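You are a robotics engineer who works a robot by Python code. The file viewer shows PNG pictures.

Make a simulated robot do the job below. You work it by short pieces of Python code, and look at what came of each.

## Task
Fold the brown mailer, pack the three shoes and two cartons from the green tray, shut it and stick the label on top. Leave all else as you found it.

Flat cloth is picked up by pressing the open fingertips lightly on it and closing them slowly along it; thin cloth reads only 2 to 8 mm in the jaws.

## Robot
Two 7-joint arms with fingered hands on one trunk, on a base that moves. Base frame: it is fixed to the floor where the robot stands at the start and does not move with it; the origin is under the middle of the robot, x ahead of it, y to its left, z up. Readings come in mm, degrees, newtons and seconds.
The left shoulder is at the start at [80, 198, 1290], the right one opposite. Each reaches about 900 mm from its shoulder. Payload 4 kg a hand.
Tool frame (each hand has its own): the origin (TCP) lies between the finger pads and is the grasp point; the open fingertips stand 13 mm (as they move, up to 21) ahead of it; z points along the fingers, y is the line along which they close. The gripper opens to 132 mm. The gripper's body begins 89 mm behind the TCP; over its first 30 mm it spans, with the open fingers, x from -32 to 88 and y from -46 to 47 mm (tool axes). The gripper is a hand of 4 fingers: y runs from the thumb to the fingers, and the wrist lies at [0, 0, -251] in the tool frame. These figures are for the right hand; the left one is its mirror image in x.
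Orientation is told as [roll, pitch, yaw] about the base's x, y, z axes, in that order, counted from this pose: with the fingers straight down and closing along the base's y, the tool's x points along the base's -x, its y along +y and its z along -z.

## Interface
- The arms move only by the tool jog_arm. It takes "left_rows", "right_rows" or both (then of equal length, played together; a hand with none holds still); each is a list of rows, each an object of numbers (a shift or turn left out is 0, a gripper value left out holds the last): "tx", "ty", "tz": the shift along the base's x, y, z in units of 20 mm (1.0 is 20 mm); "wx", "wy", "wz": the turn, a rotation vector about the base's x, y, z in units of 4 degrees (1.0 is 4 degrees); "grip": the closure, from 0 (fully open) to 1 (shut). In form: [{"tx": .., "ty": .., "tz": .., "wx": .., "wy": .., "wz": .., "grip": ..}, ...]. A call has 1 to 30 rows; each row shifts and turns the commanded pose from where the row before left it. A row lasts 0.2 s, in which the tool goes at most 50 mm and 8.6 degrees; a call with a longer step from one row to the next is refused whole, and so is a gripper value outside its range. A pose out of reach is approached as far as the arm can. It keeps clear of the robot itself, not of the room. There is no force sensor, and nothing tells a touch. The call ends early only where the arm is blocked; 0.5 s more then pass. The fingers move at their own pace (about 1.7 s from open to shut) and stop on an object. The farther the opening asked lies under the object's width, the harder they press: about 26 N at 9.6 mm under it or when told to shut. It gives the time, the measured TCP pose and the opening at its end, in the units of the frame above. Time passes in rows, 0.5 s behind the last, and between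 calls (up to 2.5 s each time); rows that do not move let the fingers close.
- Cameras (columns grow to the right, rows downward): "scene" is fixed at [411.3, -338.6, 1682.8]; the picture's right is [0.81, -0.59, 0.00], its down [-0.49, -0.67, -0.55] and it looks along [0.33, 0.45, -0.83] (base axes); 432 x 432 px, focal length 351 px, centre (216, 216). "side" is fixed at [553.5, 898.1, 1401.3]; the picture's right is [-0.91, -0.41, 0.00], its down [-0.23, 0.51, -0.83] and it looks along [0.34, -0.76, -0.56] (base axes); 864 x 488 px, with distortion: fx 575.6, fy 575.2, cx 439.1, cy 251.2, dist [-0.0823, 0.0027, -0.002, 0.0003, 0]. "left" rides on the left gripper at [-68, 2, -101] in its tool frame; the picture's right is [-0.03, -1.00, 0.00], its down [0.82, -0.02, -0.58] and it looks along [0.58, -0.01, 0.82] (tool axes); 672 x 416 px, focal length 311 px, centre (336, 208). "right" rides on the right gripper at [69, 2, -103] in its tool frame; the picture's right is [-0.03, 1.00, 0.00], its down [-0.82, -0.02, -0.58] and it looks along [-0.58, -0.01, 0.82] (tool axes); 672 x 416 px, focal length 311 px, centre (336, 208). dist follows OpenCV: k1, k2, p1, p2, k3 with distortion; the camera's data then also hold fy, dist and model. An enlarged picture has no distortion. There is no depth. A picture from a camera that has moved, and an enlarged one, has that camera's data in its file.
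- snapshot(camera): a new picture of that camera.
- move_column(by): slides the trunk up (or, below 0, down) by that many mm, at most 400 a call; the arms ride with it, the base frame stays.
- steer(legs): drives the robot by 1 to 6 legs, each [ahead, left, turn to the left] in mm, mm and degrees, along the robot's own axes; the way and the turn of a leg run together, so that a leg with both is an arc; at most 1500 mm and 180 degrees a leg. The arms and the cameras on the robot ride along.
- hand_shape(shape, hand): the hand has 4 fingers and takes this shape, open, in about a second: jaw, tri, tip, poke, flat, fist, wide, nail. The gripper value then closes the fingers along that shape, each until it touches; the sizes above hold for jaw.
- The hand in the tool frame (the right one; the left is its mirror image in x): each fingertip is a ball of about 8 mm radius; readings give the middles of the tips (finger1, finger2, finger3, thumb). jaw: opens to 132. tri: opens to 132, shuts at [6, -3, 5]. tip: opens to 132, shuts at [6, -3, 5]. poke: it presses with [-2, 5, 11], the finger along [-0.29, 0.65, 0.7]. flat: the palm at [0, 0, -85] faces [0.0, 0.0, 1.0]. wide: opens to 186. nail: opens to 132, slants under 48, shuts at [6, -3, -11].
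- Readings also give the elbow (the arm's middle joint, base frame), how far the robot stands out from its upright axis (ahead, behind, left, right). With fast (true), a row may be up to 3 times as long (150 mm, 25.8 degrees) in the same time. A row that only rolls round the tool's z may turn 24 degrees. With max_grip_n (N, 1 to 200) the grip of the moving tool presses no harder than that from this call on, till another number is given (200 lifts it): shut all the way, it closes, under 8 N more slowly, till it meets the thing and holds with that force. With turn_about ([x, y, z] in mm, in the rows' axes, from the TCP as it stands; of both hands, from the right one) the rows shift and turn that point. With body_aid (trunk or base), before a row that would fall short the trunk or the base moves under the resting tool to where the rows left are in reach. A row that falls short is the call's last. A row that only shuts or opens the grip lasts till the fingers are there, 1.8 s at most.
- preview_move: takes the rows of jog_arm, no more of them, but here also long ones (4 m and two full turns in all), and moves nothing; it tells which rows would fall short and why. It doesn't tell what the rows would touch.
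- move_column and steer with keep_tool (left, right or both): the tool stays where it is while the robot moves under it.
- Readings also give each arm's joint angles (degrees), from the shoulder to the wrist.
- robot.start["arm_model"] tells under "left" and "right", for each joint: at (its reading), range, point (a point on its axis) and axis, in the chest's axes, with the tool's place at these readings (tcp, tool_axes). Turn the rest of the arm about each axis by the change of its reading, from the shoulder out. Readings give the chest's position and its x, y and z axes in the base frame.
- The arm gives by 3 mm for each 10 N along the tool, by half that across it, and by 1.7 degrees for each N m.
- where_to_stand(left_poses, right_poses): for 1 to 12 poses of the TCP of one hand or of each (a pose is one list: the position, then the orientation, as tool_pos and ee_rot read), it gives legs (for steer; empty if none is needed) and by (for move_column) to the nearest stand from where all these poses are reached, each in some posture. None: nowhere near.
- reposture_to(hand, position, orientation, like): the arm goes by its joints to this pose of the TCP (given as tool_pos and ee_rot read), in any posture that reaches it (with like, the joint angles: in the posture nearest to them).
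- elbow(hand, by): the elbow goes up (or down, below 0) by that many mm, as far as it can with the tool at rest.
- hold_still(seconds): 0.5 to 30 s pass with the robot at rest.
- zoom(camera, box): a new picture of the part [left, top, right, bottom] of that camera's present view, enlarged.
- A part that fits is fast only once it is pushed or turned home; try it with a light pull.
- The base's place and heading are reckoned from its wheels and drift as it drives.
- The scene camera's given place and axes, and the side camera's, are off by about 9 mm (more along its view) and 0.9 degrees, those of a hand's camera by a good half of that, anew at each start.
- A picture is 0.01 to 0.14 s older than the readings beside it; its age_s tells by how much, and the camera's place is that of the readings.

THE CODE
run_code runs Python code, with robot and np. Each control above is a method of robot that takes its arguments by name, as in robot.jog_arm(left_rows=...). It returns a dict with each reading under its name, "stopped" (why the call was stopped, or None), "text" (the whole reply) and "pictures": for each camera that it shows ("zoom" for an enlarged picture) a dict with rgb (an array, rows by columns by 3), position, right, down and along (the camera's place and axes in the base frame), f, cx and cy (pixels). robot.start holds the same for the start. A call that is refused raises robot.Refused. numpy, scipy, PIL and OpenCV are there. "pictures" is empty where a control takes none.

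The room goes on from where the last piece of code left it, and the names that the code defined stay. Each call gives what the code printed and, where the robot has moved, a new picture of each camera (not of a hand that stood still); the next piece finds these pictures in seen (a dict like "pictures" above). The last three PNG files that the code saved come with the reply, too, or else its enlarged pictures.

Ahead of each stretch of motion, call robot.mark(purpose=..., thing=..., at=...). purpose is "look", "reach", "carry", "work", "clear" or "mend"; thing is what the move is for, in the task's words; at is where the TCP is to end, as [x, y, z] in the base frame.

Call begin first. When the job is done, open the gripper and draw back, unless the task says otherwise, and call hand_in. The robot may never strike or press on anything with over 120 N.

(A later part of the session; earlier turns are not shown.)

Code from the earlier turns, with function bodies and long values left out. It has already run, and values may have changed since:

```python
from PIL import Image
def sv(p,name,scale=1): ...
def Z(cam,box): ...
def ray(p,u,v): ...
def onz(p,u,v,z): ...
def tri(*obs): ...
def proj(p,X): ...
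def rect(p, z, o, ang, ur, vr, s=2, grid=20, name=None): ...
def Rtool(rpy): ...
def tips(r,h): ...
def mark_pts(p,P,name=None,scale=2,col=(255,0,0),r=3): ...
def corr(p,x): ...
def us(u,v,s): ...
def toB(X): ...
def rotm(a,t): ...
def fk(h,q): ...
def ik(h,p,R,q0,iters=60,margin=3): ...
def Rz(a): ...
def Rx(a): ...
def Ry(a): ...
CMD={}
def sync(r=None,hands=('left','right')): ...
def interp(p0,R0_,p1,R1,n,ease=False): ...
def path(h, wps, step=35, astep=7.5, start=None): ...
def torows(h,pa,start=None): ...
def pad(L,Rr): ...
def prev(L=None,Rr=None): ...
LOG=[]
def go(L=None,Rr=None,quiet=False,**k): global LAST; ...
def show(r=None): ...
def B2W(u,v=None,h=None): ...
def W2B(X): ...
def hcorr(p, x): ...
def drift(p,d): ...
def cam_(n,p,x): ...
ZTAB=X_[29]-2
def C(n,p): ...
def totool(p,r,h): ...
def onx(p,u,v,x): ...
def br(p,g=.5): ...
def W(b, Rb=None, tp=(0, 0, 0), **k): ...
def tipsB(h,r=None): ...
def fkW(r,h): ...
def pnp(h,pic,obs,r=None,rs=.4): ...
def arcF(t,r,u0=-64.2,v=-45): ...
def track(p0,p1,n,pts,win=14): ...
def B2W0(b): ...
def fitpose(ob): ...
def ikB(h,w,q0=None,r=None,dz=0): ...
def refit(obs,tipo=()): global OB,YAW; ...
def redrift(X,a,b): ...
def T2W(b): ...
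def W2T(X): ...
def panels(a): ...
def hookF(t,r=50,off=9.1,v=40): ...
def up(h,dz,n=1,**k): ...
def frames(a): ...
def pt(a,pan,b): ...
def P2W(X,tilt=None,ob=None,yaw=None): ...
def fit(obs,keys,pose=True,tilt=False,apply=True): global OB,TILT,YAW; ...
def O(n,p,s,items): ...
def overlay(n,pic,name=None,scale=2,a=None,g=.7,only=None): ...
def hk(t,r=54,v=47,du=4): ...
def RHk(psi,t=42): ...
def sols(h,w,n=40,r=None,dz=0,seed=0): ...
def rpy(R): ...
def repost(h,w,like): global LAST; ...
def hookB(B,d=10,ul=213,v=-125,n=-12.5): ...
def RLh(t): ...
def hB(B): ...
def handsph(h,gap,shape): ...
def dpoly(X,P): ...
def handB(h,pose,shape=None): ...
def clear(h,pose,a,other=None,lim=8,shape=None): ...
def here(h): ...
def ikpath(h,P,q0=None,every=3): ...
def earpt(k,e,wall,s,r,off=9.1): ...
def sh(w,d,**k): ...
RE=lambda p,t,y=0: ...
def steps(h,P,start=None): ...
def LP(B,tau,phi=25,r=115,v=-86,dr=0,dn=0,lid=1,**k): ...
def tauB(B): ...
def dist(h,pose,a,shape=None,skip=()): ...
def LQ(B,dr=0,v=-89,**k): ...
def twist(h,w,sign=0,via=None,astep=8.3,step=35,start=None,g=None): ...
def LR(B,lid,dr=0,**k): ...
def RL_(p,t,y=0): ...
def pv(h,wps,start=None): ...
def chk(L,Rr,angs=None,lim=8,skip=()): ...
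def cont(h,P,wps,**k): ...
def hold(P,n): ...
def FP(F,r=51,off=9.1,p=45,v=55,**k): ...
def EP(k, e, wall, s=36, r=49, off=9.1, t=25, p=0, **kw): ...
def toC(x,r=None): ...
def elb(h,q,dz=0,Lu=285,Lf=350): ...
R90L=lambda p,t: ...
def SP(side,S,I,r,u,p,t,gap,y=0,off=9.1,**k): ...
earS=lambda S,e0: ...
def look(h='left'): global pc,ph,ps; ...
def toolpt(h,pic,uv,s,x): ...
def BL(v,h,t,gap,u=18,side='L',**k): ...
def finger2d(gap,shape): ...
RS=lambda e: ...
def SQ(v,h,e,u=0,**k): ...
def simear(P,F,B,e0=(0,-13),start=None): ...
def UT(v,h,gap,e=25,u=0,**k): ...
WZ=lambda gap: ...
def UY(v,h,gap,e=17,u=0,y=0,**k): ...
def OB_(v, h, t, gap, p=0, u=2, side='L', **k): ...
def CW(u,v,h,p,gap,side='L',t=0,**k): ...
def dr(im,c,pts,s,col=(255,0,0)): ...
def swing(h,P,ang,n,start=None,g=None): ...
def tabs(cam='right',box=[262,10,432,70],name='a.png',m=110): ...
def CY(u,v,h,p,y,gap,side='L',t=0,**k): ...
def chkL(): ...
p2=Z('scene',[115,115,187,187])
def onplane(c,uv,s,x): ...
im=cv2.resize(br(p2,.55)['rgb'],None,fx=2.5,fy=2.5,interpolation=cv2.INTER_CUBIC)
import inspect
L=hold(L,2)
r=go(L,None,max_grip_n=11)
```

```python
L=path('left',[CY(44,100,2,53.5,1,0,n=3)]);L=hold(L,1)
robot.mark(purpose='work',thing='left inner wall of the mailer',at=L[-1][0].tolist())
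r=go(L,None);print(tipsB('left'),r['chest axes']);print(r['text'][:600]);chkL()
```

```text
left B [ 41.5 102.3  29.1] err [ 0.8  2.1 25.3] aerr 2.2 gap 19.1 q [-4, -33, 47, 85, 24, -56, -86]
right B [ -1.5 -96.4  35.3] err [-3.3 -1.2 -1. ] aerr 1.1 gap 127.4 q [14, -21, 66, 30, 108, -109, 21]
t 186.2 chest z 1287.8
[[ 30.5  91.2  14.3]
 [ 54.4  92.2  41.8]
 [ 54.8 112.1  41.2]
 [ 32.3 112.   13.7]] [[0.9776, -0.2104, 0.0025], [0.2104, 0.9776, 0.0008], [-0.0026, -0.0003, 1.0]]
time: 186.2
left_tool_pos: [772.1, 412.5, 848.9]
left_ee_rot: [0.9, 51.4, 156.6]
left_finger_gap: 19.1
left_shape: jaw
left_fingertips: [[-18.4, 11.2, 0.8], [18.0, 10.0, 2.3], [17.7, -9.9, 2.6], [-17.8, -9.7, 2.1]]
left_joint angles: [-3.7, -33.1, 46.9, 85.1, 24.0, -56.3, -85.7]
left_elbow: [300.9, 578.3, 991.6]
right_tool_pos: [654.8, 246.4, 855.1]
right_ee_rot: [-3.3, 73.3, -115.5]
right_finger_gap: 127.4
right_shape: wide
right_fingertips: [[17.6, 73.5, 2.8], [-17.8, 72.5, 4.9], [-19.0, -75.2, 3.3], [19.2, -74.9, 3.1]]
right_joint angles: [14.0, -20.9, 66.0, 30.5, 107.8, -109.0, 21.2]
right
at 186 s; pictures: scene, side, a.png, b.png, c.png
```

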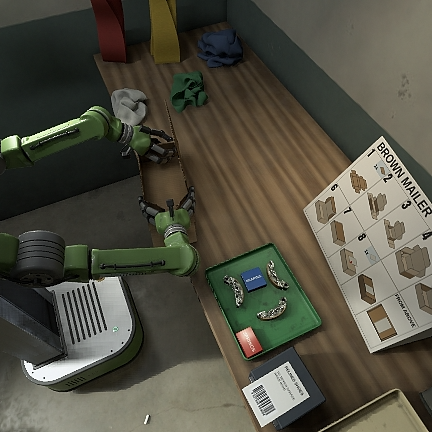

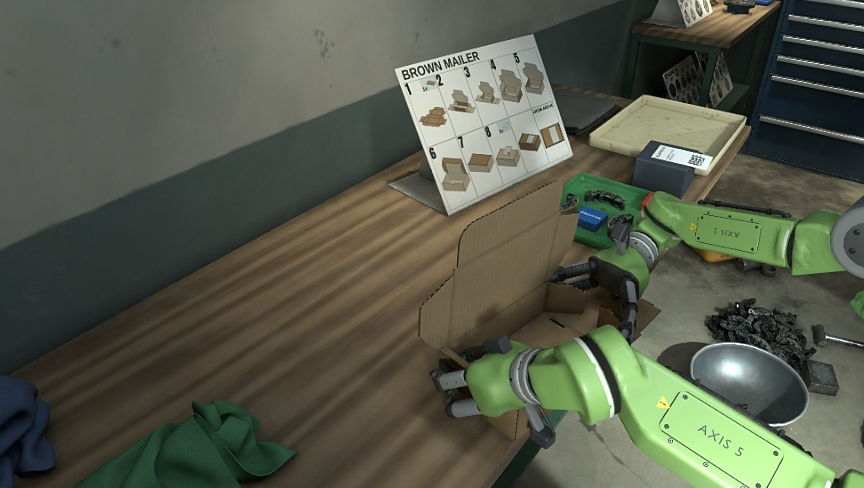

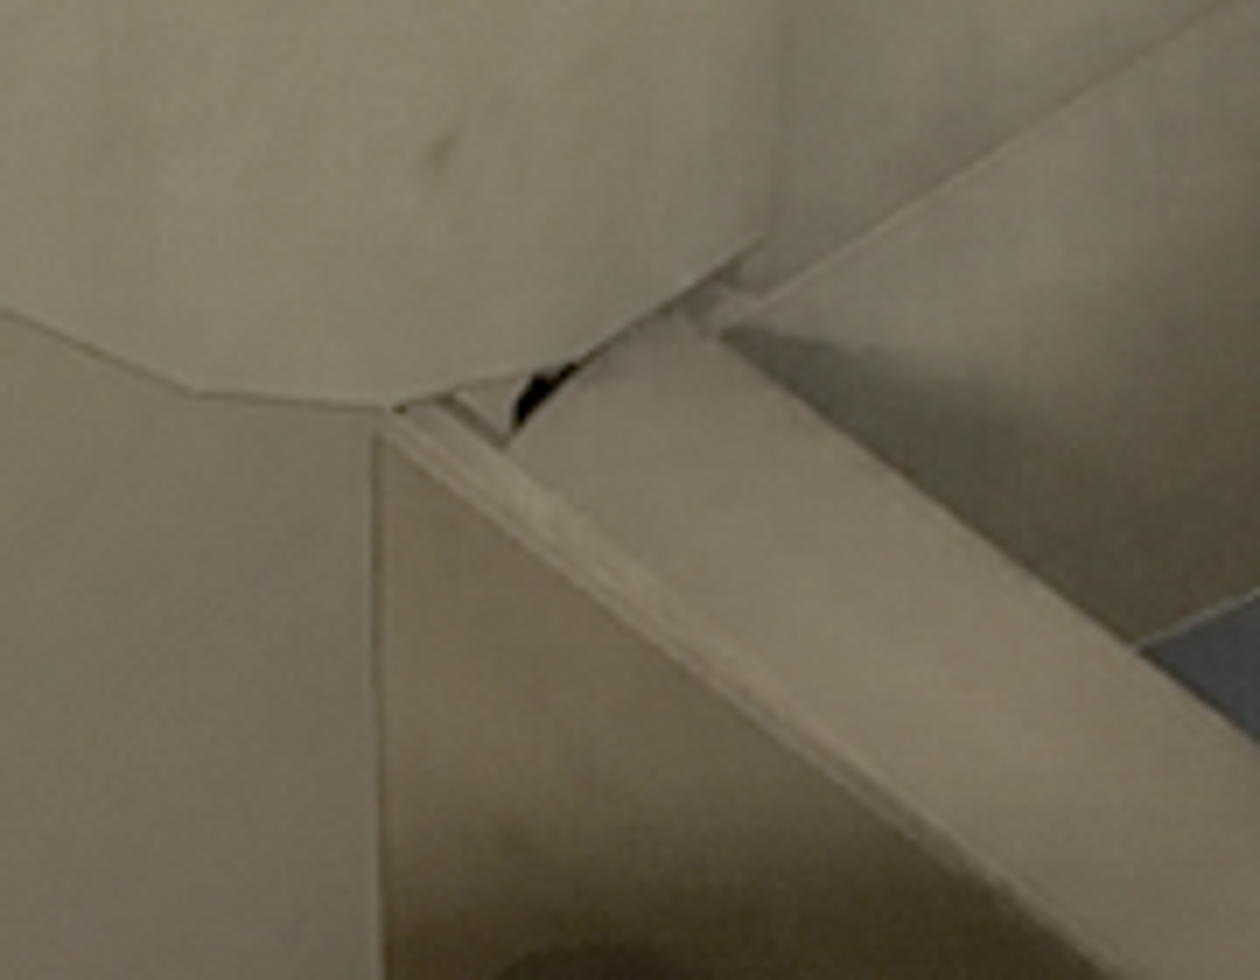

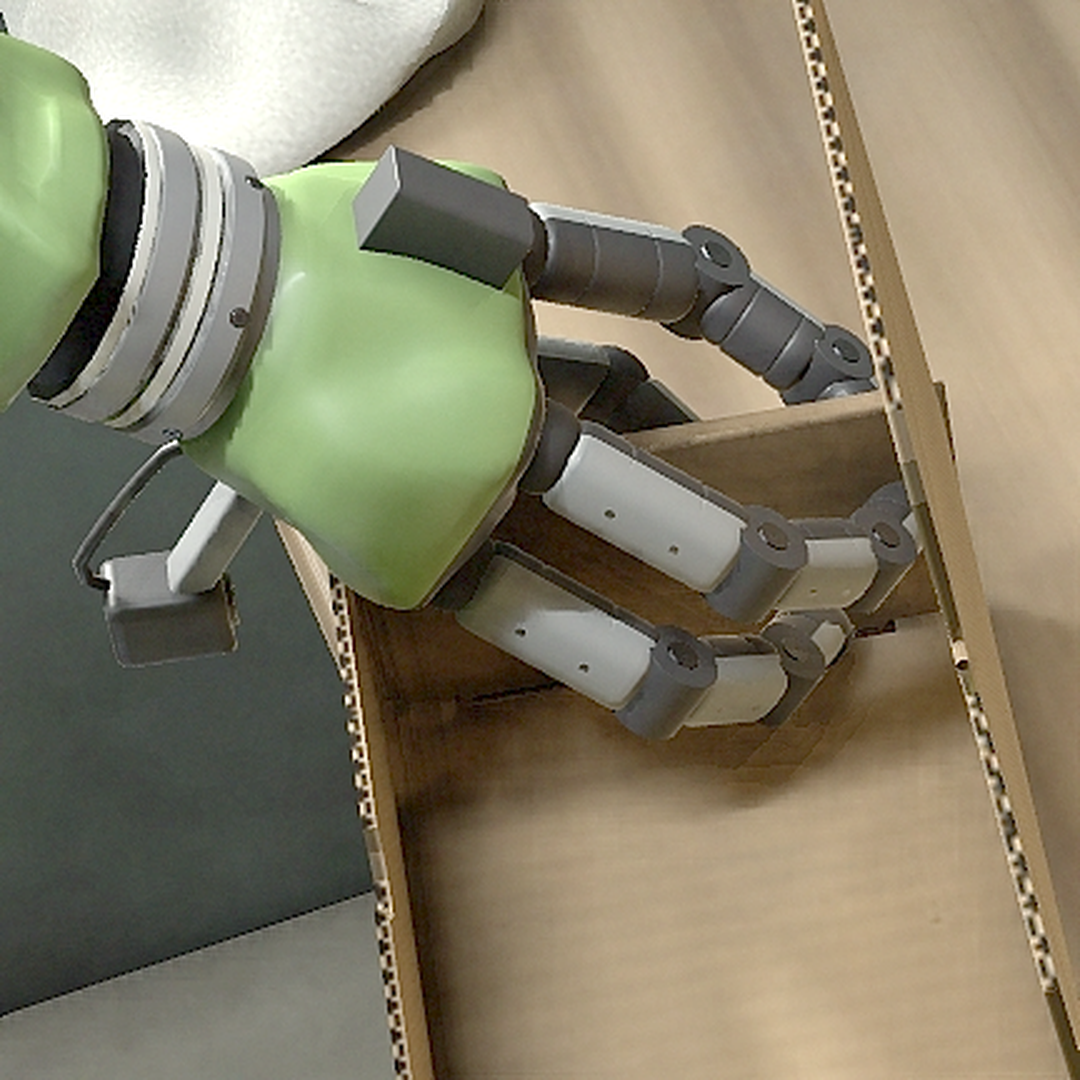

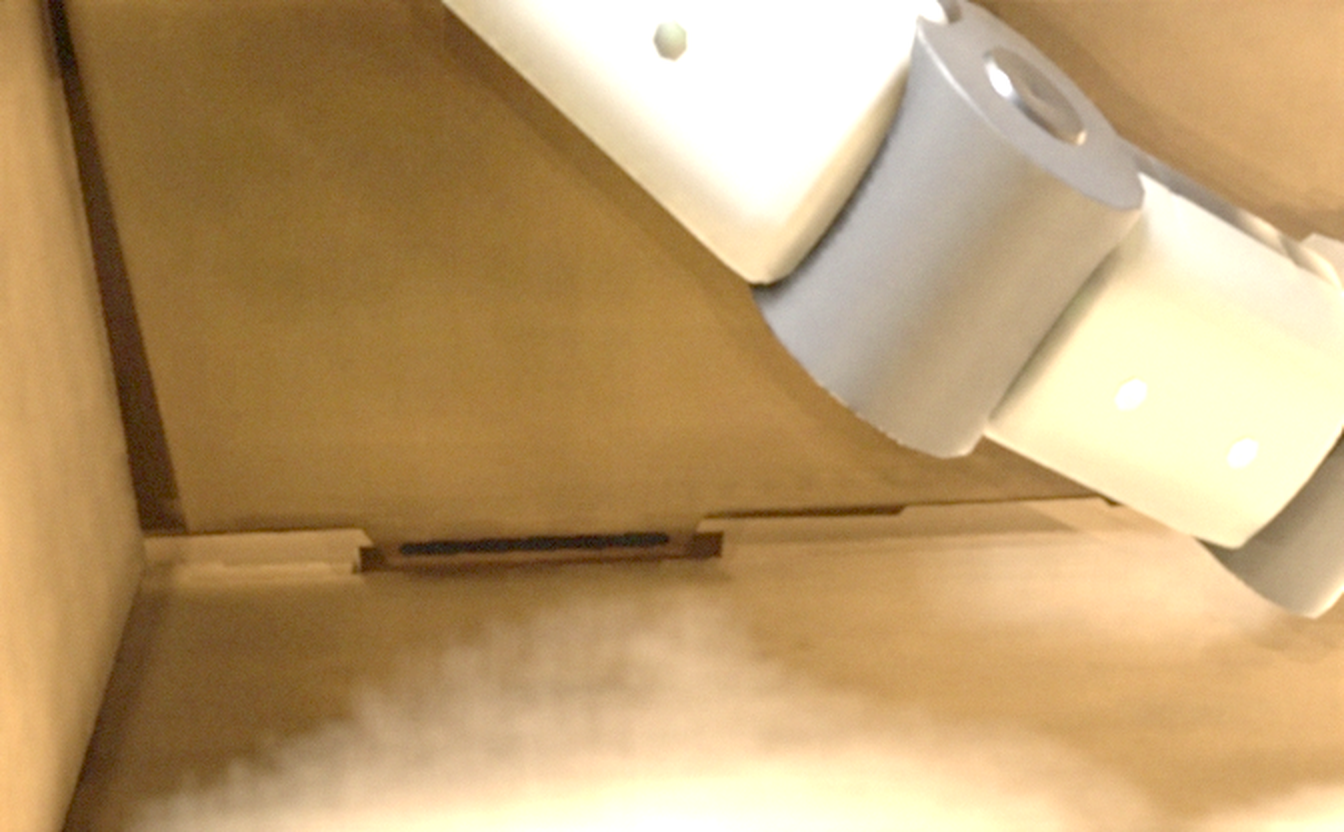

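```python
L=path('left',[CY(44,100,5,53.5,1,36,n=2),CY(44,100,5,53.5,1,36,n=1),CY(41,101,37,53.5,1,40,n=4)])
robot.mark(purpose='clear',thing='left inner wall of the mailer',at=L[-1][0].tolist())
r=go(L,None,max_grip_n=20);print(tipsB('left'),r['chest axes']);chkL()
```

```text
left B [ 36.5 103.6  37.8] err [-0.9  3.2 -1. ] aerr 0.1 gap 41.4 q [-4, -36, 47, 88, 24, -55, -87]
right B [  1.1 -96.6  34.8] err [-0.9 -2.4 -1.5] aerr 0.4 gap 127.3 q [14, -21, 66, 31, 108, -109, 20]
t 188.1 chest z 1287.6
[[ 30.   68.2  20.1]
 [ 51.3  75.1  48.4]
 [ 53.4 130.6  49.1]
 [ 30.2 131.   20.4]] [[0.9776, -0.2106, -0.0012], [0.2106, 0.9776, 0.0002], [0.0011, -0.0005, 1.0]]
at 189 s; pictures: scene, right, left, side, a.png, b.png, c.png
```

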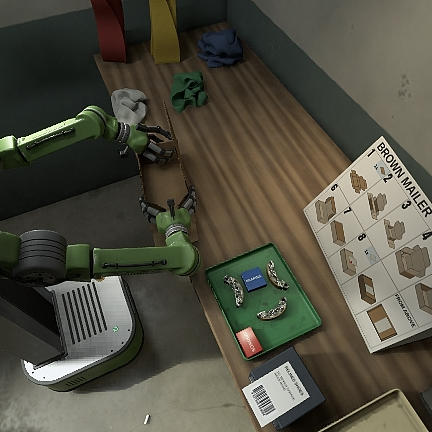

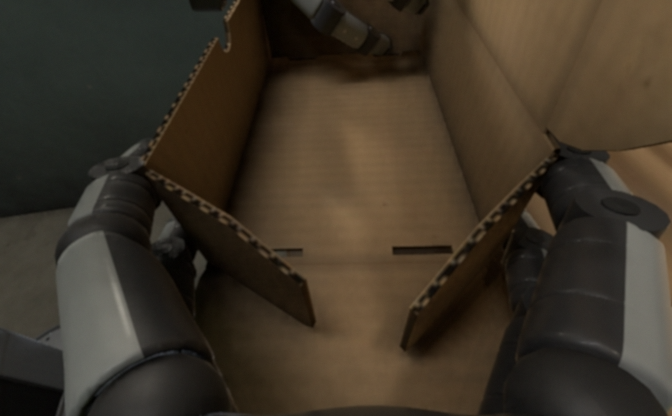

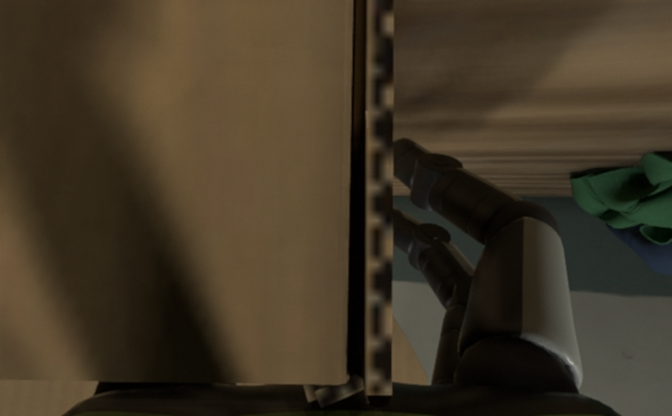

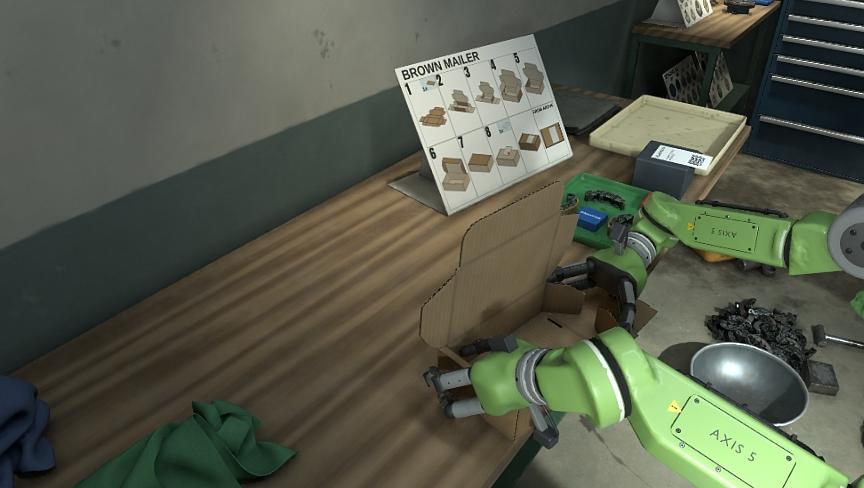

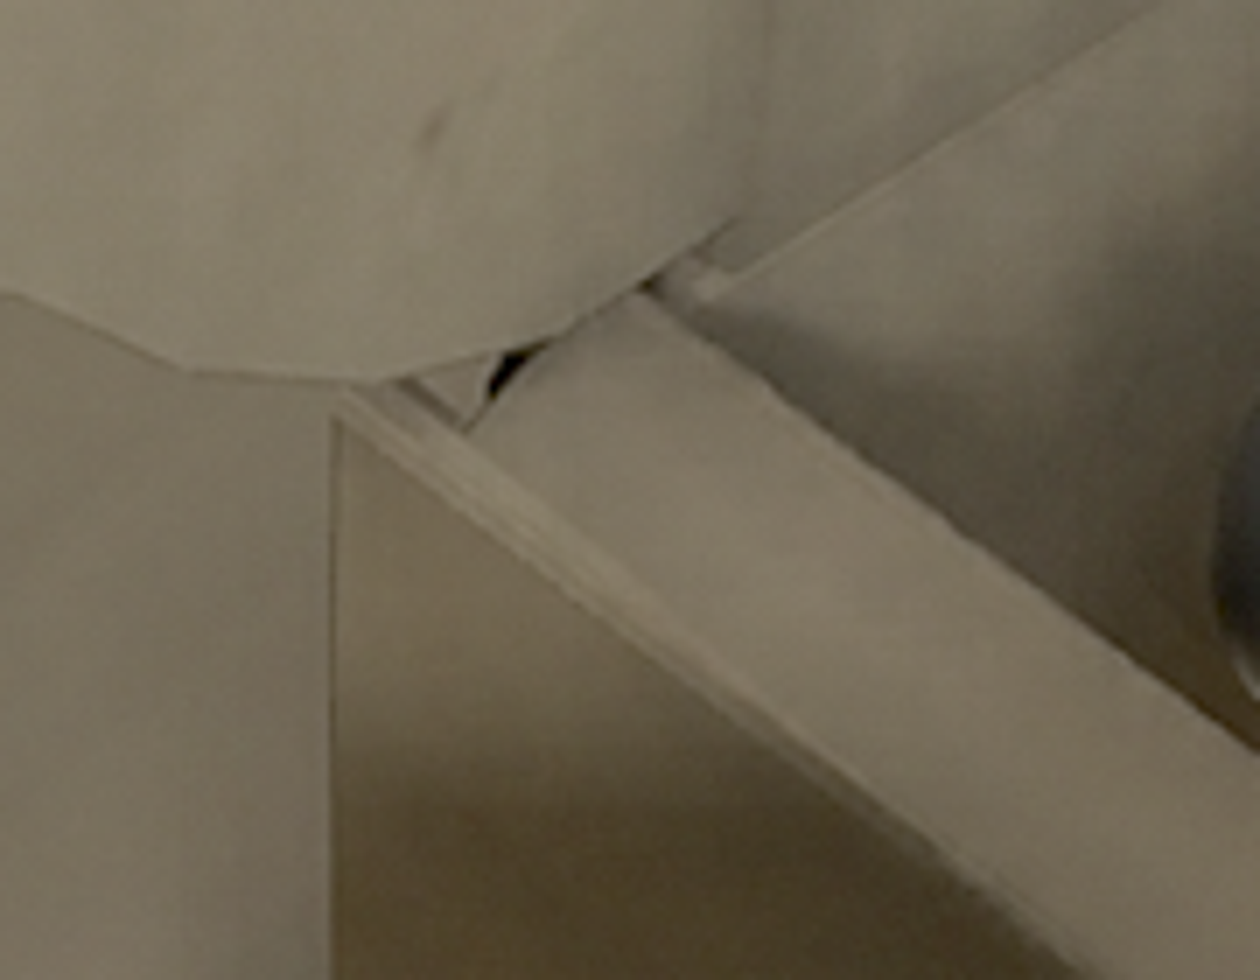

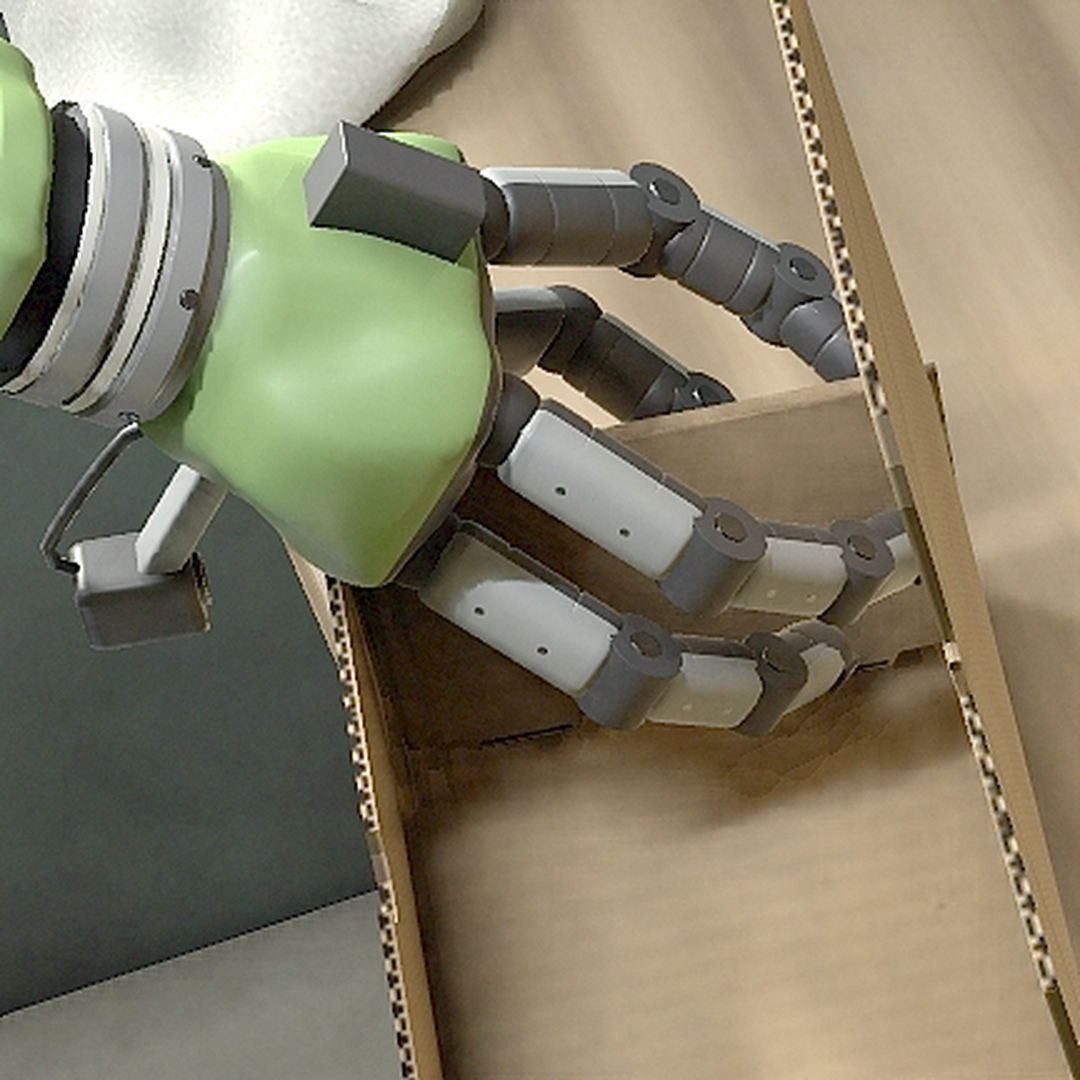

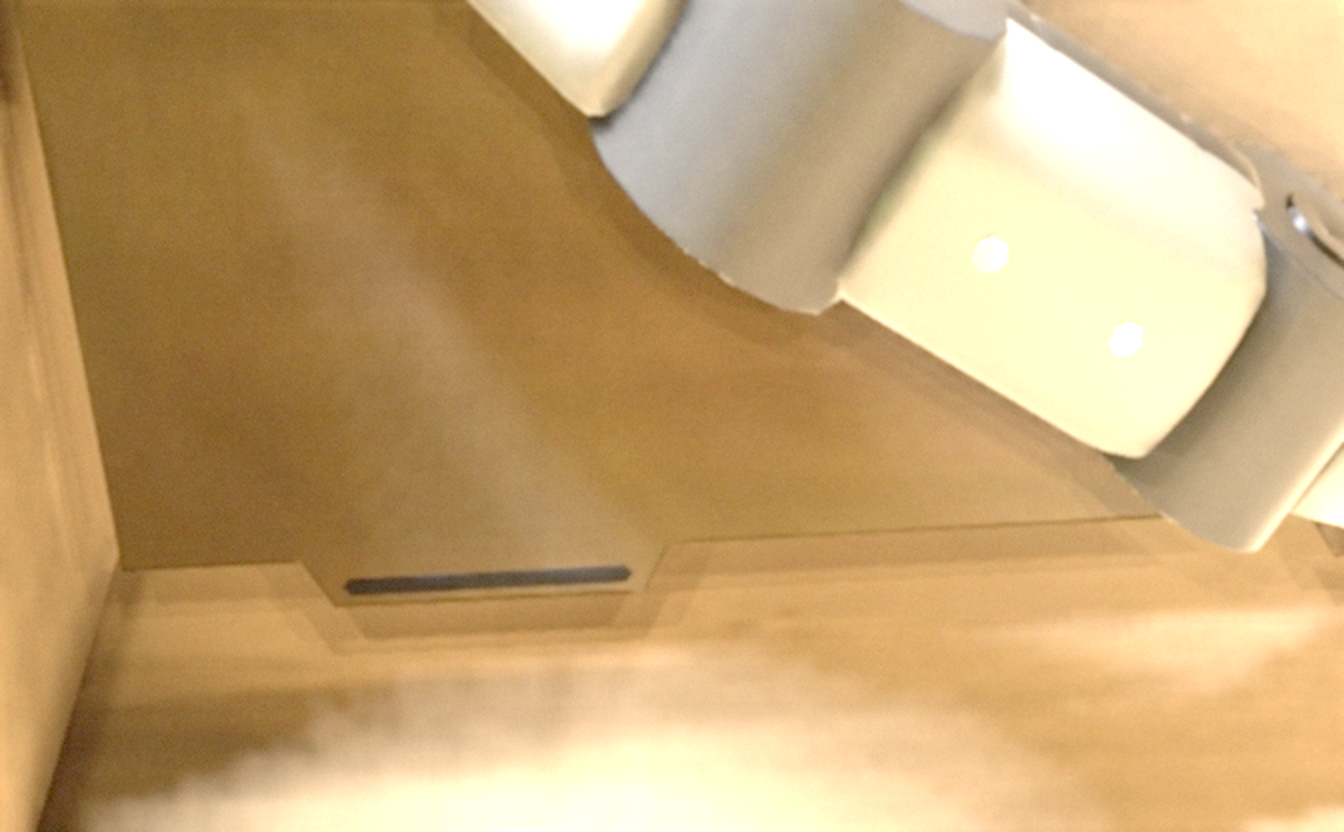

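```python
p3=Z('side',[400,310,544,391]);print(p3['rgb'].shape)
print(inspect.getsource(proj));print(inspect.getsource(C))
c=C('side',p3)
def pa(b):
    q=np.array(proj(c,B2W(b)));return (q-[180,170])*7
o=np.array([65,104,65.])
p0=pa(o);print(p0)
for d in np.eye(3): print(d,pa(o+d)-p0)
for t in (0,10,20,30,40):
    d=pa(o+[0,-6*np.cos(np.radians(t)),6*np.sin(np.radians(t))])-p0;print(t,d,d[1]/d[0])
p2=Z('scene',[115,115,187,187]);c2=C('scene',p2)
def pb(b): return np.array(proj(c2,B2W(b)))*1080/p2['rgb'].shape[0]
p0=pb(o);print(p0)
for d in np.eye(3): print(d,pb(o+d)-p0)
im=p3['rgb'].astype(float)[190:260,210:300];im=(im-im.min())/(np.percentile(im,99.5)-im.min());Image.fromarray((np.clip(im,0,1)*255).astype(np.uint8)).resize((1260,980),Image.BICUBIC).save('a.png')
im=p2['rgb'].astype(float)[130:200,280:380];im=(im-im.min())/(np.percentile(im,99.5)-im.min());Image.fromarray((np.clip(im,0,1)**.7*255).astype(np.uint8)).resize((1400,980),Image.BICUBIC).save('b.png')
```

```text
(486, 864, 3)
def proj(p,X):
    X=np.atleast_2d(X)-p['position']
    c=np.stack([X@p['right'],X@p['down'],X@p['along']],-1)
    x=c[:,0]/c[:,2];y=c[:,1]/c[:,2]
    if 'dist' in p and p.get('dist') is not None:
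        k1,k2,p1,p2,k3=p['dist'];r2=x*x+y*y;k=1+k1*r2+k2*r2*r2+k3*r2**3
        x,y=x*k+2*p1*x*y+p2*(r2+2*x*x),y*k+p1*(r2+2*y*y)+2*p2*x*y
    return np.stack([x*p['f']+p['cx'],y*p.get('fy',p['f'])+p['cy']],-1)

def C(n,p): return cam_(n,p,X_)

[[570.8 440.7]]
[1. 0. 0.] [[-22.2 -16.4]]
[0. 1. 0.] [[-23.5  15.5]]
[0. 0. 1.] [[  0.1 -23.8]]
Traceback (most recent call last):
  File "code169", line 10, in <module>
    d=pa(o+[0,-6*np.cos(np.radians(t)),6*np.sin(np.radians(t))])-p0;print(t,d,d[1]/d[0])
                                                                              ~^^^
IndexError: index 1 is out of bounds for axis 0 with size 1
at 189 s; pictures: 507_zoom.png
```

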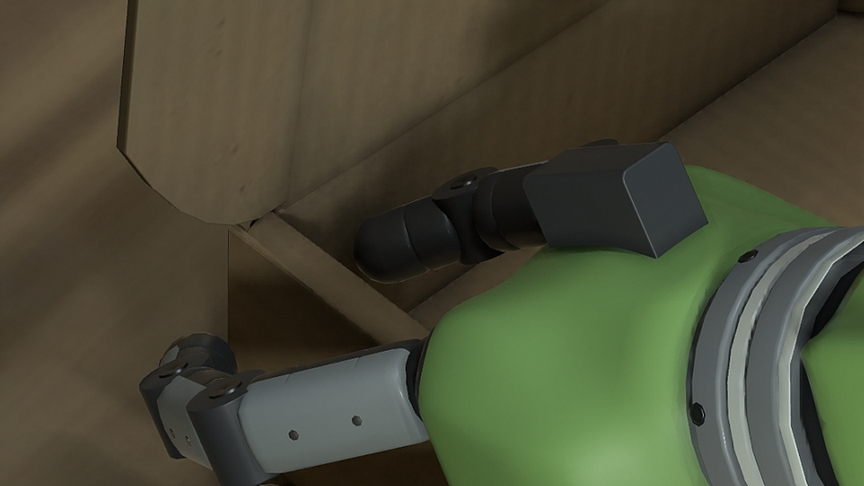

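```python
import os,glob
print(os.getcwd(),sorted(os.listdir('.'))[-30:])
pr=robot.zoom(camera='right',box=[262,10,374,80])['pictures']['zoom'];c=C('right',pr);print(pr['rgb'].shape,W2B(c['position']))
k=1344/pr['rgb'].shape[1]
o=np.array([-21,100.6,1.1]);f=lambda b:proj(c,B2W(b))[0]*k
print(f(o));[print(d,f(o+d)-f(o)) for d in np.eye(3)]
pq=robot.zoom(camera='right',box=[370,225,482,295])['pictures']['zoom'];c=C('right',pq)
im=pq['rgb'].astype(float);im=np.clip((im/100)**.6,0,1)*255;Image.fromarray(im.astype(np.uint8)).resize((1344,832),Image.LANCZOS).save('a.png')
o=np.array([21,-100.6,1.1]);print(f(o));[print(d,f(o+d)-f(o)) for d in np.eye(3)]
for r in LOG:
    for h in('left','right'):
        if r.get(h+'_shape') not in('jaw','wide'): print(h,r[h+'_shape'],r[h+'_finger_gap'],r[h+'_fingertips'])
```

```text
/workdir/runs/start0 ['.link', '.mark', '.new', '.shown', 'a.png', 'b.png', 'c.png', 'now.json', 'pics', 'printed.txt']
(416, 672, 3) [   0.3 -176.9  131.4]
[691.  530.5]
[1. 0. 0.] [13.4 -0.4]
[0. 1. 0.] [ 0.6 -6.4]
[0. 0. 1.] [ -1.  -13.6]
[243.2 322.1]
[1. 0. 0.] [25.  -0.3]
[0. 1. 0.] [ -2.5 -21.6]
[0. 0. 1.] [  2.5 -12.8]
left nail 24.2 [[-17.8, 21.5, -11.0], [18.0, 20.3, -10.4], [17.9, -20.9, -11.2], [-16.9, -19.9, -10.4]]
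right nail 25.5 [[17.2, 20.8, -10.8], [-18.3, 21.2, -11.6], [-18.3, -20.9, -11.2], [18.7, -20.5, -11.0]]
left nail 79.2 [[-17.5, 47.1, 5.1], [17.4, 47.3, 4.6], [18.2, -47.0, 5.1], [-18.3, -47.8, 5.3]]
right nail 26.1 [[17.2, 20.8, -10.8], [-18.3, 21.2, -11.6], [-18.3, -20.9, -11.2], [18.7, -20.5, -11.0]]
left nail 80.4 [[-18.3, 47.6, 4.5], [17.4, 47.3, 4.6], [17.9, -47.5, 6.4], [-18.3, -47.8, 5.3]]
right nail 28.0 [[18.2, 22.2, -10.2], [-18.2, 22.6, -9.8], [-18.3, -20.9, -11.2], [18.7, -20.5, -11.0]]
left nail 79.9 [[-18.3, 47.6, 4.5], [17.4, 47.3, 4.6], [18.1, -49.0, 4.9], [-18.3, -47.8, 5.3]]
right nail 26.0 [[18.5, 21.3, -11.1], [-18.1, 19.4, -11.3], [-18.3, -20.9, -11.2], [18.7, -20.5, -11.0]]
left nail 127.5 [[-18.4, 71.2, 6.6], [17.5, 71.9, 5.1], [18.3, -72.0, 5.3], [-18.3, -72.2, 5.2]]
right nail 25.7 [[18.5, 21.3, -11.1], [-18.1, 19.4, -11.3], [-18.3, -20.9, -11.2], [18.7, -20.5, -11.0]]
left nail 126.3 [[-17.5, 71.4, 4.5], [17.5, 71.9, 5.1], [17.3, -71.5, 5.1], [-19.7, -71.8, 4.9]]
right nail 41.9 [[17.5, 29.7, -11.0], [-17.8, 30.3, -11.0], [-17.4, -30.0, -10.5], [17.2, -30.4, -10.7]]
left nail 12.7 [[-17.1, 13.8, -11.0], [17.5, 14.3, -11.0], [18.1, -14.0, -10.9], [-18.0, -14.0, -10.6]]
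right nail 13.2 [[17.8, 14.4, -10.9], [-17.2, 14.6, -11.2], [-17.2, -14.8, -11.6], [18.0, -15.2, -10.9]]
left nail 13.8 [[-17.1, 13.8, -11.0], [17.5, 14.3, -11.0], [18.1, -14.0, -10.9], [-17.8, -16.0, -10.4]]
right nail 13.6 [[17.9, 14.5, -11.4], [-17.2, 14.6, -11.2], [-17.2, -14.8, -11.6], [17.7, -13.5, -11.2]]
left nail 42.5 [[-17.9, 29.9, -11.1], [18.3, 30.1, -11.7], [17.7, -30.4, -10.2], [-18.4, -29.5, -10.6]]
right nail 27.1 [[19.0, 20.8, -11.6], [-17.8, 21.4, -11.4], [-17.7, -21.0, -10.8], [17.6, -20.9, -10.8]]
left nail 43.8 [[-17.9, 29.9, -11.1], [18.1, 33.0, -10.3], [17.7, -30.4, -10.2], [-18.4, -29.5, -10.6]]
right nail 26.0 [[18.7, 18.9, -11.4], [-17.4, 20.0, -11.0], [-17.7, -22.8, -10.7], [17.6, -20.9, -10.8]]
left nail 42.9 [[-17.9, 29.9, -11.1], [17.7, 30.5, -11.2], [17.7, -30.4, -10.2], [-18.4, -29.5, -10.6]]
right nail 99.6 [[18.4, 58.0, 5.1], [-17.3, 57.3, 4.9], [-18.0, -57.6, 5.7], [17.8, -58.2, 4.7]]
left nail 44.5 [[-17.8, 31.7, -9.6], [18.6, 32.5, -11.0], [17.7, -30.4, -10.2], [-18.4, -29.5, -10.6]]
right nail 100.6 [[18.0, 58.4, 4.5], [-17.3, 57.3, 4.9], [-18.2, -58.5, 4.3], [17.8, -58.2, 4.7]]
left nail 42.9 [[-17.6, 28.8, -11.6], [18.1, 28.8, -12.0], [17.7, -30.4, -10.2], [-18.4, -29.5, -10.6]]
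right nail 100.4 [[17.8, 56.8, 5.4], [-18.3, 58.9, 4.4], [-18.2, -58.5, 4.3], [17.8, -58.2, 4.7]]
left nail 43.2 [[-18.2, 29.8, -10.1], [18.0, 29.8, -9.4], [17.7, -30.4, -10.2], [-18.4, -29.5, -10.6]]
right nail 100.4 [[18.0, 57.4, 4.1], [-18.3, 58.9, 4.4], [-18.0, -58.1, 5.1], [17.8, -58.2, 4.7]]
left nail 43.2 [[-18.1, 27.1, -12.0], [18.7, 29.5, -13.0], [17.7, -30.4, -10.2], [-18.4, -29.5, -10.6]]
right nail 100.8 [[17.9, 56.0, 4.4], [-17.3, 56.1, 5.3], [-18.0, -59.8, 6.5], [17.8, -58.2, 4.7]]
left nail 43.3 [[-18.7, 29.3, -10.8], [17.2, 30.5, -10.9], [17.7, -30.4, -10.2], [-18.4, -29.5, -10.6]]
right nail 100.1 [[17.9, 58.6, 4.7], [-17.6, 58.5, 5.4], [-18.4, -59.2, 5.2], [17.8, -58.2, 4.7]]
left nail 0.2 [[-18.0, 10.2, -10.3], [18.1, 10.0, -9.5], [17.1, -8.3, -10.2], [-18.5, -6.5, -10.7]]
right nail 68.7 [[18.2, 37.0, 2.1], [-18.7, 36.1, 2.1], [-17.4, -36.1, 2.1], [18.1, -38.5, 4.2]]
left nail 0.2 [[-17.9, 6.5, -10.8], [17.8, 7.2, -11.0], [18.3, -7.4, -10.1], [-18.3, -6.6, -11.3]]
right nail 42.5 [[18.6, 29.4, -10.1], [-17.9, 28.9, -11.1], [-17.3, -30.5, -11.0], [18.0, -30.5, -10.7]]
left nail 0.2 [[-17.9, 6.5, -10.8], [17.8, 7.2, -11.0], [18.3, -7.4, -10.1], [-18.3, -6.6, -11.3]]
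right nail 42.4 [[18.6, 29.4, -10.1], [-18.4, 30.5, -10.8], [-17.3, -30.5, -11.0], [18.0, -30.5, -10.7]]
left nail 0.2 [[-17.9, 6.5, -10.8], [17.8, 7.2, -11.0], [18.3, -7.4, -10.1], [-18.3, -6.6, -11.3]]
right nail 42.5 [[18.6, 29.4, -10.1], [-18.4, 30.5, -10.8], [-17.3, -30.5, -11.0], [18.0, -30.5, -10.7]]
left nail 13.5 [[-18.1, 13.8, -12.1], [18.2, 13.9, -10.9], [18.1, -14.6, -11.2], [-18.4, -13.8, -11.9]]
right nail 43.7 [[18.6, 29.4, -10.1], [-18.4, 30.5, -10.8], [-18.4, -31.0, -9.6], [18.0, -30.5, -10.7]]
left nail 13.1 [[-17.9, 14.2, -11.3], [18.2, 13.9, -10.9], [18.1, -14.6, -11.2], [-17.7, -13.7, -11.1]]
right nail 43.6 [[18.6, 29.4, -10.1], [-18.4, 30.5, -10.8], [-17.9, -30.4, -10.8], [18.0, -30.5, -10.7]]
left nail 13.1 [[-18.4, 12.1, -12.6], [18.0, 14.0, -12.8], [18.7, -15.1, -10.3], [-17.8, -16.4, -9.6]]
right nail 43.3 [[18.6, 29.4, -10.1], [-18.4, 30.5, -10.8], [-17.9, -30.4, -10.8], [18.0, -30.5, -10.7]]
left nail 12.7 [[-18.1, 13.6, -10.8], [18.3, 15.8, -10.6], [18.7, -15.1, -10.3], [-18.0, -15.1, -10.9]]
right nail 43.3 [[18.6, 29.4, -10.1], [-18.4, 30.5, -10.8], [-17.9, -30.4, -10.8], [18.0, -30.5, -10.7]]
left nail 13.4 [[-18.2, 14.8, -11.4], [17.8, 15.2, -10.8], [18.7, -15.1, -10.3], [-18.0, -15.1, -10.9]]
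right nail 28.9 [[17.8, 22.8, -10.6], [-17.3, 22.9, -11.2], [-18.1, -23.2, -10.9], [17.9, -22.9, -10.4]]
left nail 13.1 [[-18.2, 14.8, -11.4], [17.7, 13.6, -11.2], [18.7, -15.1, -10.3], [-18.0, -15.1, -10.9]]
right nail 0.1 [[18.3, 9.7, -11.9], [-17.5, 9.5, -11.6], [-18.2, -5.3, -10.9], [18.2, -4.7, -13.1]]
left nail 13.4 [[-18.2, 14.8, -11.4], [17.5, 14.6, -11.3], [18.7, -15.1, -10.3], [-17.7, -14.3, -11.0]]
right nail 0.1 [[18.3, 9.7, -11.9], [-17.5, 9.5, -11.6], [-18.2, -5.3, -10.9], [18.0, -5.8, -12.9]]
left nail 13.4 [[-18.2, 14.8, -11.4], [17.5, 14.6, -11.3], [18.7, -15.1, -10.3], [-17.7, -14.3, -11.0]]
right nail 1.8 [[17.2, 8.7, -13.5], [-18.4, 11.7, -13.7], [-17.5, -4.7, -9.8], [19.1, -7.0, -10.4]]
left nail 13.4 [[-18.2, 14.8, -11.4], [17.5, 14.6, -11.3], [18.7, -15.1, -10.3], [-17.7, -14.3, -11.0]]
right nail 31.4 [[18.4, 24.9, -11.1], [-18.0, 24.5, -10.5], [-17.4, -24.6, -10.0], [18.2, -25.4, -10.1]]
right nail 13.3 [[17.9, 13.6, -10.7], [-17.4, 15.3, -10.4], [-18.3, -13.7, -11.4], [17.5, -13.9, -10.9]]
right nail 13.3 [[17.9, 13.6, -10.7], [-18.6, 15.0, -10.3], [-18.3, -14.7, -10.3], [18.1, -14.9, -10.9]]
right nail 13.9 [[17.8, 15.5, -10.2], [-18.1, 14.9, -11.2], [-18.3, -15.6, -11.7], [17.8, -14.9, -10.7]]
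right nail 13.6 [[18.7, 13.2, -11.1], [-18.1, 14.9, -11.2], [-17.7, -15.4, -10.9], [18.6, -15.1, -11.8]]
right nail 13.3 [[18.7, 13.2, -11.1], [-17.5, 14.6, -10.8], [-18.1, -14.0, -10.7], [17.0, -14.1, -10.8]]
right nail 11.7 [[17.9, 11.4, -12.8], [-18.4, 10.2, -12.8], [-17.8, -10.5, -12.8], [18.3, -13.1, -12.6]]
right nail 13.2 [[17.7, 13.8, -11.0], [-17.9, 14.6, -11.9], [-18.0, -13.5, -11.1], [18.9, -14.6, -10.6]]
right nail 14.6 [[17.8, 14.8, -11.7], [-18.6, 14.9, -11.3], [-18.2, -15.0, -10.6], [18.7, -15.2, -11.4]]
right nail 14.6 [[17.8, 14.8, -11.7], [-18.6, 14.9, -11.3], [-18.2, -15.0, -10.6], [18.7, -15.2, -11.4]]
right nail 14.1 [[17.8, 14.8, -11.7], [-17.7, 13.7, -10.8], [-18.2, -15.0, -10.6], [19.0, -14.1, -11.2]]
right nail 13.4 [[17.8, 14.8, -11.7], [-17.7, 13.7, -10.8], [-18.2, -15.0, -10.6], [17.6, -14.1, -10.9]]
right nail 14.2 [[17.8, 14.8, -11.7], [-17.7, 14.8, -10.3], [-18.2, -15.0, -10.6], [19.1, -14.6, -10.7]]
right nail 13.4 [[17.8, 14.8, -11.7], [-17.6, 13.6, -11.3], [-17.6, -14.6, -10.9], [18.9, -14.5, -11.7]]
right nail 13.0 [[17.8, 14.8, -11.7], [-17.6, 13.6, -11.3], [-18.2, -13.7, -9.8], [18.2, -14.4, -10.8]]
at 189 s; pictures: a.png
```

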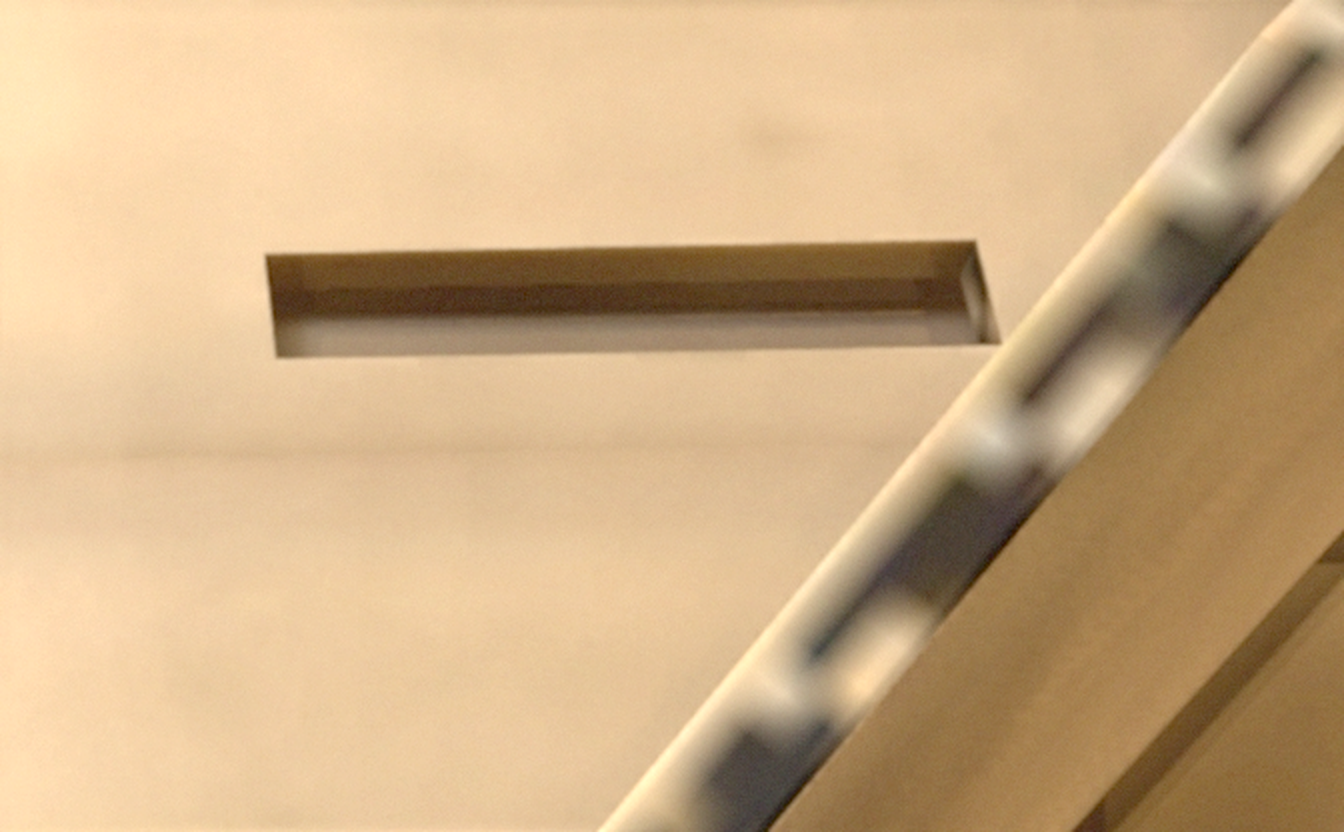

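```python
for i,r in enumerate(LOG):
    for h in('left','right'):
        try:
            t=tips(r,h);hh=t[:,2]-ZTAB
            if hh.min()<16 and r[h+'_shape']!='nail' and i>40: print(i,r['time'],h,r[h+'_shape'],hh.round(1),'chest',r['chest axes'][0][2],np.round(r[h+'_ee_rot'][:2]))
        except Exception as e: pass
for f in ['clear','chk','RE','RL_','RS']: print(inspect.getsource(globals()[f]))
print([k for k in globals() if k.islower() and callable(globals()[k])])
```

```text
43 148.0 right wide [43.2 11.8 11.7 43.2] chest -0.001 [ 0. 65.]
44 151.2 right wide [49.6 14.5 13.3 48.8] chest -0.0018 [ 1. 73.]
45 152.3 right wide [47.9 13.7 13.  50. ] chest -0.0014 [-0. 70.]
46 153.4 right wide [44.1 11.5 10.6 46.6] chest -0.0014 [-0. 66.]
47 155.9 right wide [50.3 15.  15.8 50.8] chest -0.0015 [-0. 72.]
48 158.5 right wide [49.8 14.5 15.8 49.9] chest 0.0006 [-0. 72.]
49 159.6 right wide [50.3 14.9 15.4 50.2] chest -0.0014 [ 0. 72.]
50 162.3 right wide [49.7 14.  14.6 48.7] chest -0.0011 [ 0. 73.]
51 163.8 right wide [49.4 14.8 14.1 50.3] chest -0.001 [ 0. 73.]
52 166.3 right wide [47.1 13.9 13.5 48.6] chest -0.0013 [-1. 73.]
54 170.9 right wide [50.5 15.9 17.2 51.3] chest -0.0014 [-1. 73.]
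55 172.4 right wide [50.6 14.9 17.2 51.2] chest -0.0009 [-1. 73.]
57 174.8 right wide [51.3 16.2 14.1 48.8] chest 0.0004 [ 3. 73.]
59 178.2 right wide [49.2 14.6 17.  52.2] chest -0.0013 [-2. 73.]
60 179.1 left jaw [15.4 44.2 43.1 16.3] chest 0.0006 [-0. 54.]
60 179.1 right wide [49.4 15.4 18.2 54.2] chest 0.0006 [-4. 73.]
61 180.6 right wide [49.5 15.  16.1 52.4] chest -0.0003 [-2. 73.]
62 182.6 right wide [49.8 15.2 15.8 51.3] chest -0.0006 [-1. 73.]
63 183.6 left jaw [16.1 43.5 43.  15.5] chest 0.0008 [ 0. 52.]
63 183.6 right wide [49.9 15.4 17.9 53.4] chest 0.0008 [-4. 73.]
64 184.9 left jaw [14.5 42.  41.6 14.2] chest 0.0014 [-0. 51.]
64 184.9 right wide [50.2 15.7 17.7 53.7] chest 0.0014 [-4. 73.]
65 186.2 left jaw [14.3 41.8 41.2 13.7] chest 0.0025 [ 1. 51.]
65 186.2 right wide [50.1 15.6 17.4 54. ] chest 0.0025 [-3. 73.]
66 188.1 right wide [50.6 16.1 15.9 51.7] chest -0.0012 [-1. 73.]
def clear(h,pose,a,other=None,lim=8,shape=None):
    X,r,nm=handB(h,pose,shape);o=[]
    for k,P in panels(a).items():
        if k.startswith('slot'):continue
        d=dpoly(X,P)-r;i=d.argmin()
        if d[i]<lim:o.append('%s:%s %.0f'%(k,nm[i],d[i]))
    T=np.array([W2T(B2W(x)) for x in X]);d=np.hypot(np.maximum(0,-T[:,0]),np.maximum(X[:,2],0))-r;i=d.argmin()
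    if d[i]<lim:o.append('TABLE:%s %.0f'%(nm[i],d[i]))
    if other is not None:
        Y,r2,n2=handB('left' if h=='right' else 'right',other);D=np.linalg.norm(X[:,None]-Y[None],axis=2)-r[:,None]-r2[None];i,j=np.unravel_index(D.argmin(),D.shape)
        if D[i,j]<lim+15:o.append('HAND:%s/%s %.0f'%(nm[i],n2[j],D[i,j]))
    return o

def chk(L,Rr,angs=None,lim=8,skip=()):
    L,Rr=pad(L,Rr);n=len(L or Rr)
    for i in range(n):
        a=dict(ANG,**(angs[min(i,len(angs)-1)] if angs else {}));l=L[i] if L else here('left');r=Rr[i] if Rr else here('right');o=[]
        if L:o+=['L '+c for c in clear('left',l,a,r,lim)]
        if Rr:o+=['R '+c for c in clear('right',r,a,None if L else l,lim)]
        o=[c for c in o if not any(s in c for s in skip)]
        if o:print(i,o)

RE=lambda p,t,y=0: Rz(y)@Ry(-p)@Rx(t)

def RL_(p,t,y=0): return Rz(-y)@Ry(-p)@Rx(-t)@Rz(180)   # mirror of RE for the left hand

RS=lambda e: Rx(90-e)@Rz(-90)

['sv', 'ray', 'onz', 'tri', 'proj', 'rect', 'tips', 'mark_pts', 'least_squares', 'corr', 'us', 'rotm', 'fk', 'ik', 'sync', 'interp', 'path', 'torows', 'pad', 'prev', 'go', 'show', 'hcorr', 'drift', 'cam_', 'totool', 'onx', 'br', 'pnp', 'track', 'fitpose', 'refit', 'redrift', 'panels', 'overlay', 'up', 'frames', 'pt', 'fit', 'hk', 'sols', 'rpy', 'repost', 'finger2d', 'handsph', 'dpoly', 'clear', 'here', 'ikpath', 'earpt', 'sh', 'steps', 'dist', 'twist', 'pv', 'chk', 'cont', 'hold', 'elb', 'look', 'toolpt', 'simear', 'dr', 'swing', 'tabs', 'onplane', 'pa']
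at 189 s; pictures: none, as the robot has not moved
```

```python
def ld(n): return np.array(Image.open('pics/%s.png'%n).convert('RGB')).astype(float)
rows=[]
for n in ['490_zoom','495_zoom','500_zoom']:
    im=ld(n);print(im.shape)
    a=im[235:300,150:400];a=np.clip((a/60)**.7,0,1)*255;rows.append(np.array(Image.fromarray(a.astype(np.uint8)).resize((1250,325),Image.BICUBIC)))
Image.fromarray(np.vstack(rows)).save('a.png')
rows=[]
for n in ['489_zoom','494_zoom','499_zoom','504_zoom']:
    im=ld(n);a=im[235:300,170:380];a=np.clip((a/80)**.7,0,1)*255;rows.append(np.array(Image.fromarray(a.astype(np.uint8)).resize((1050,325),Image.BICUBIC)))
Image.fromarray(np.vstack(rows)).save('b.png')
rows=[]
for n in ['488_zoom','493_zoom','498_zoom','503_zoom']:
    im=ld(n);a=im[200:260,215:305];a=np.clip((a-25)/60,0,1)*255;rows.append(np.array(Image.fromarray(a.astype(np.uint8)).resize((720,480),Image.BICUBIC)))
Image.fromarray(np.vstack([np.hstack(rows[:2]),np.hstack(rows[2:])])).save('c.png')
```

```text
(416, 672, 3)
(416, 672, 3)
(416, 672, 3)
at 189 s; pictures: a.png, b.png, c.png
```

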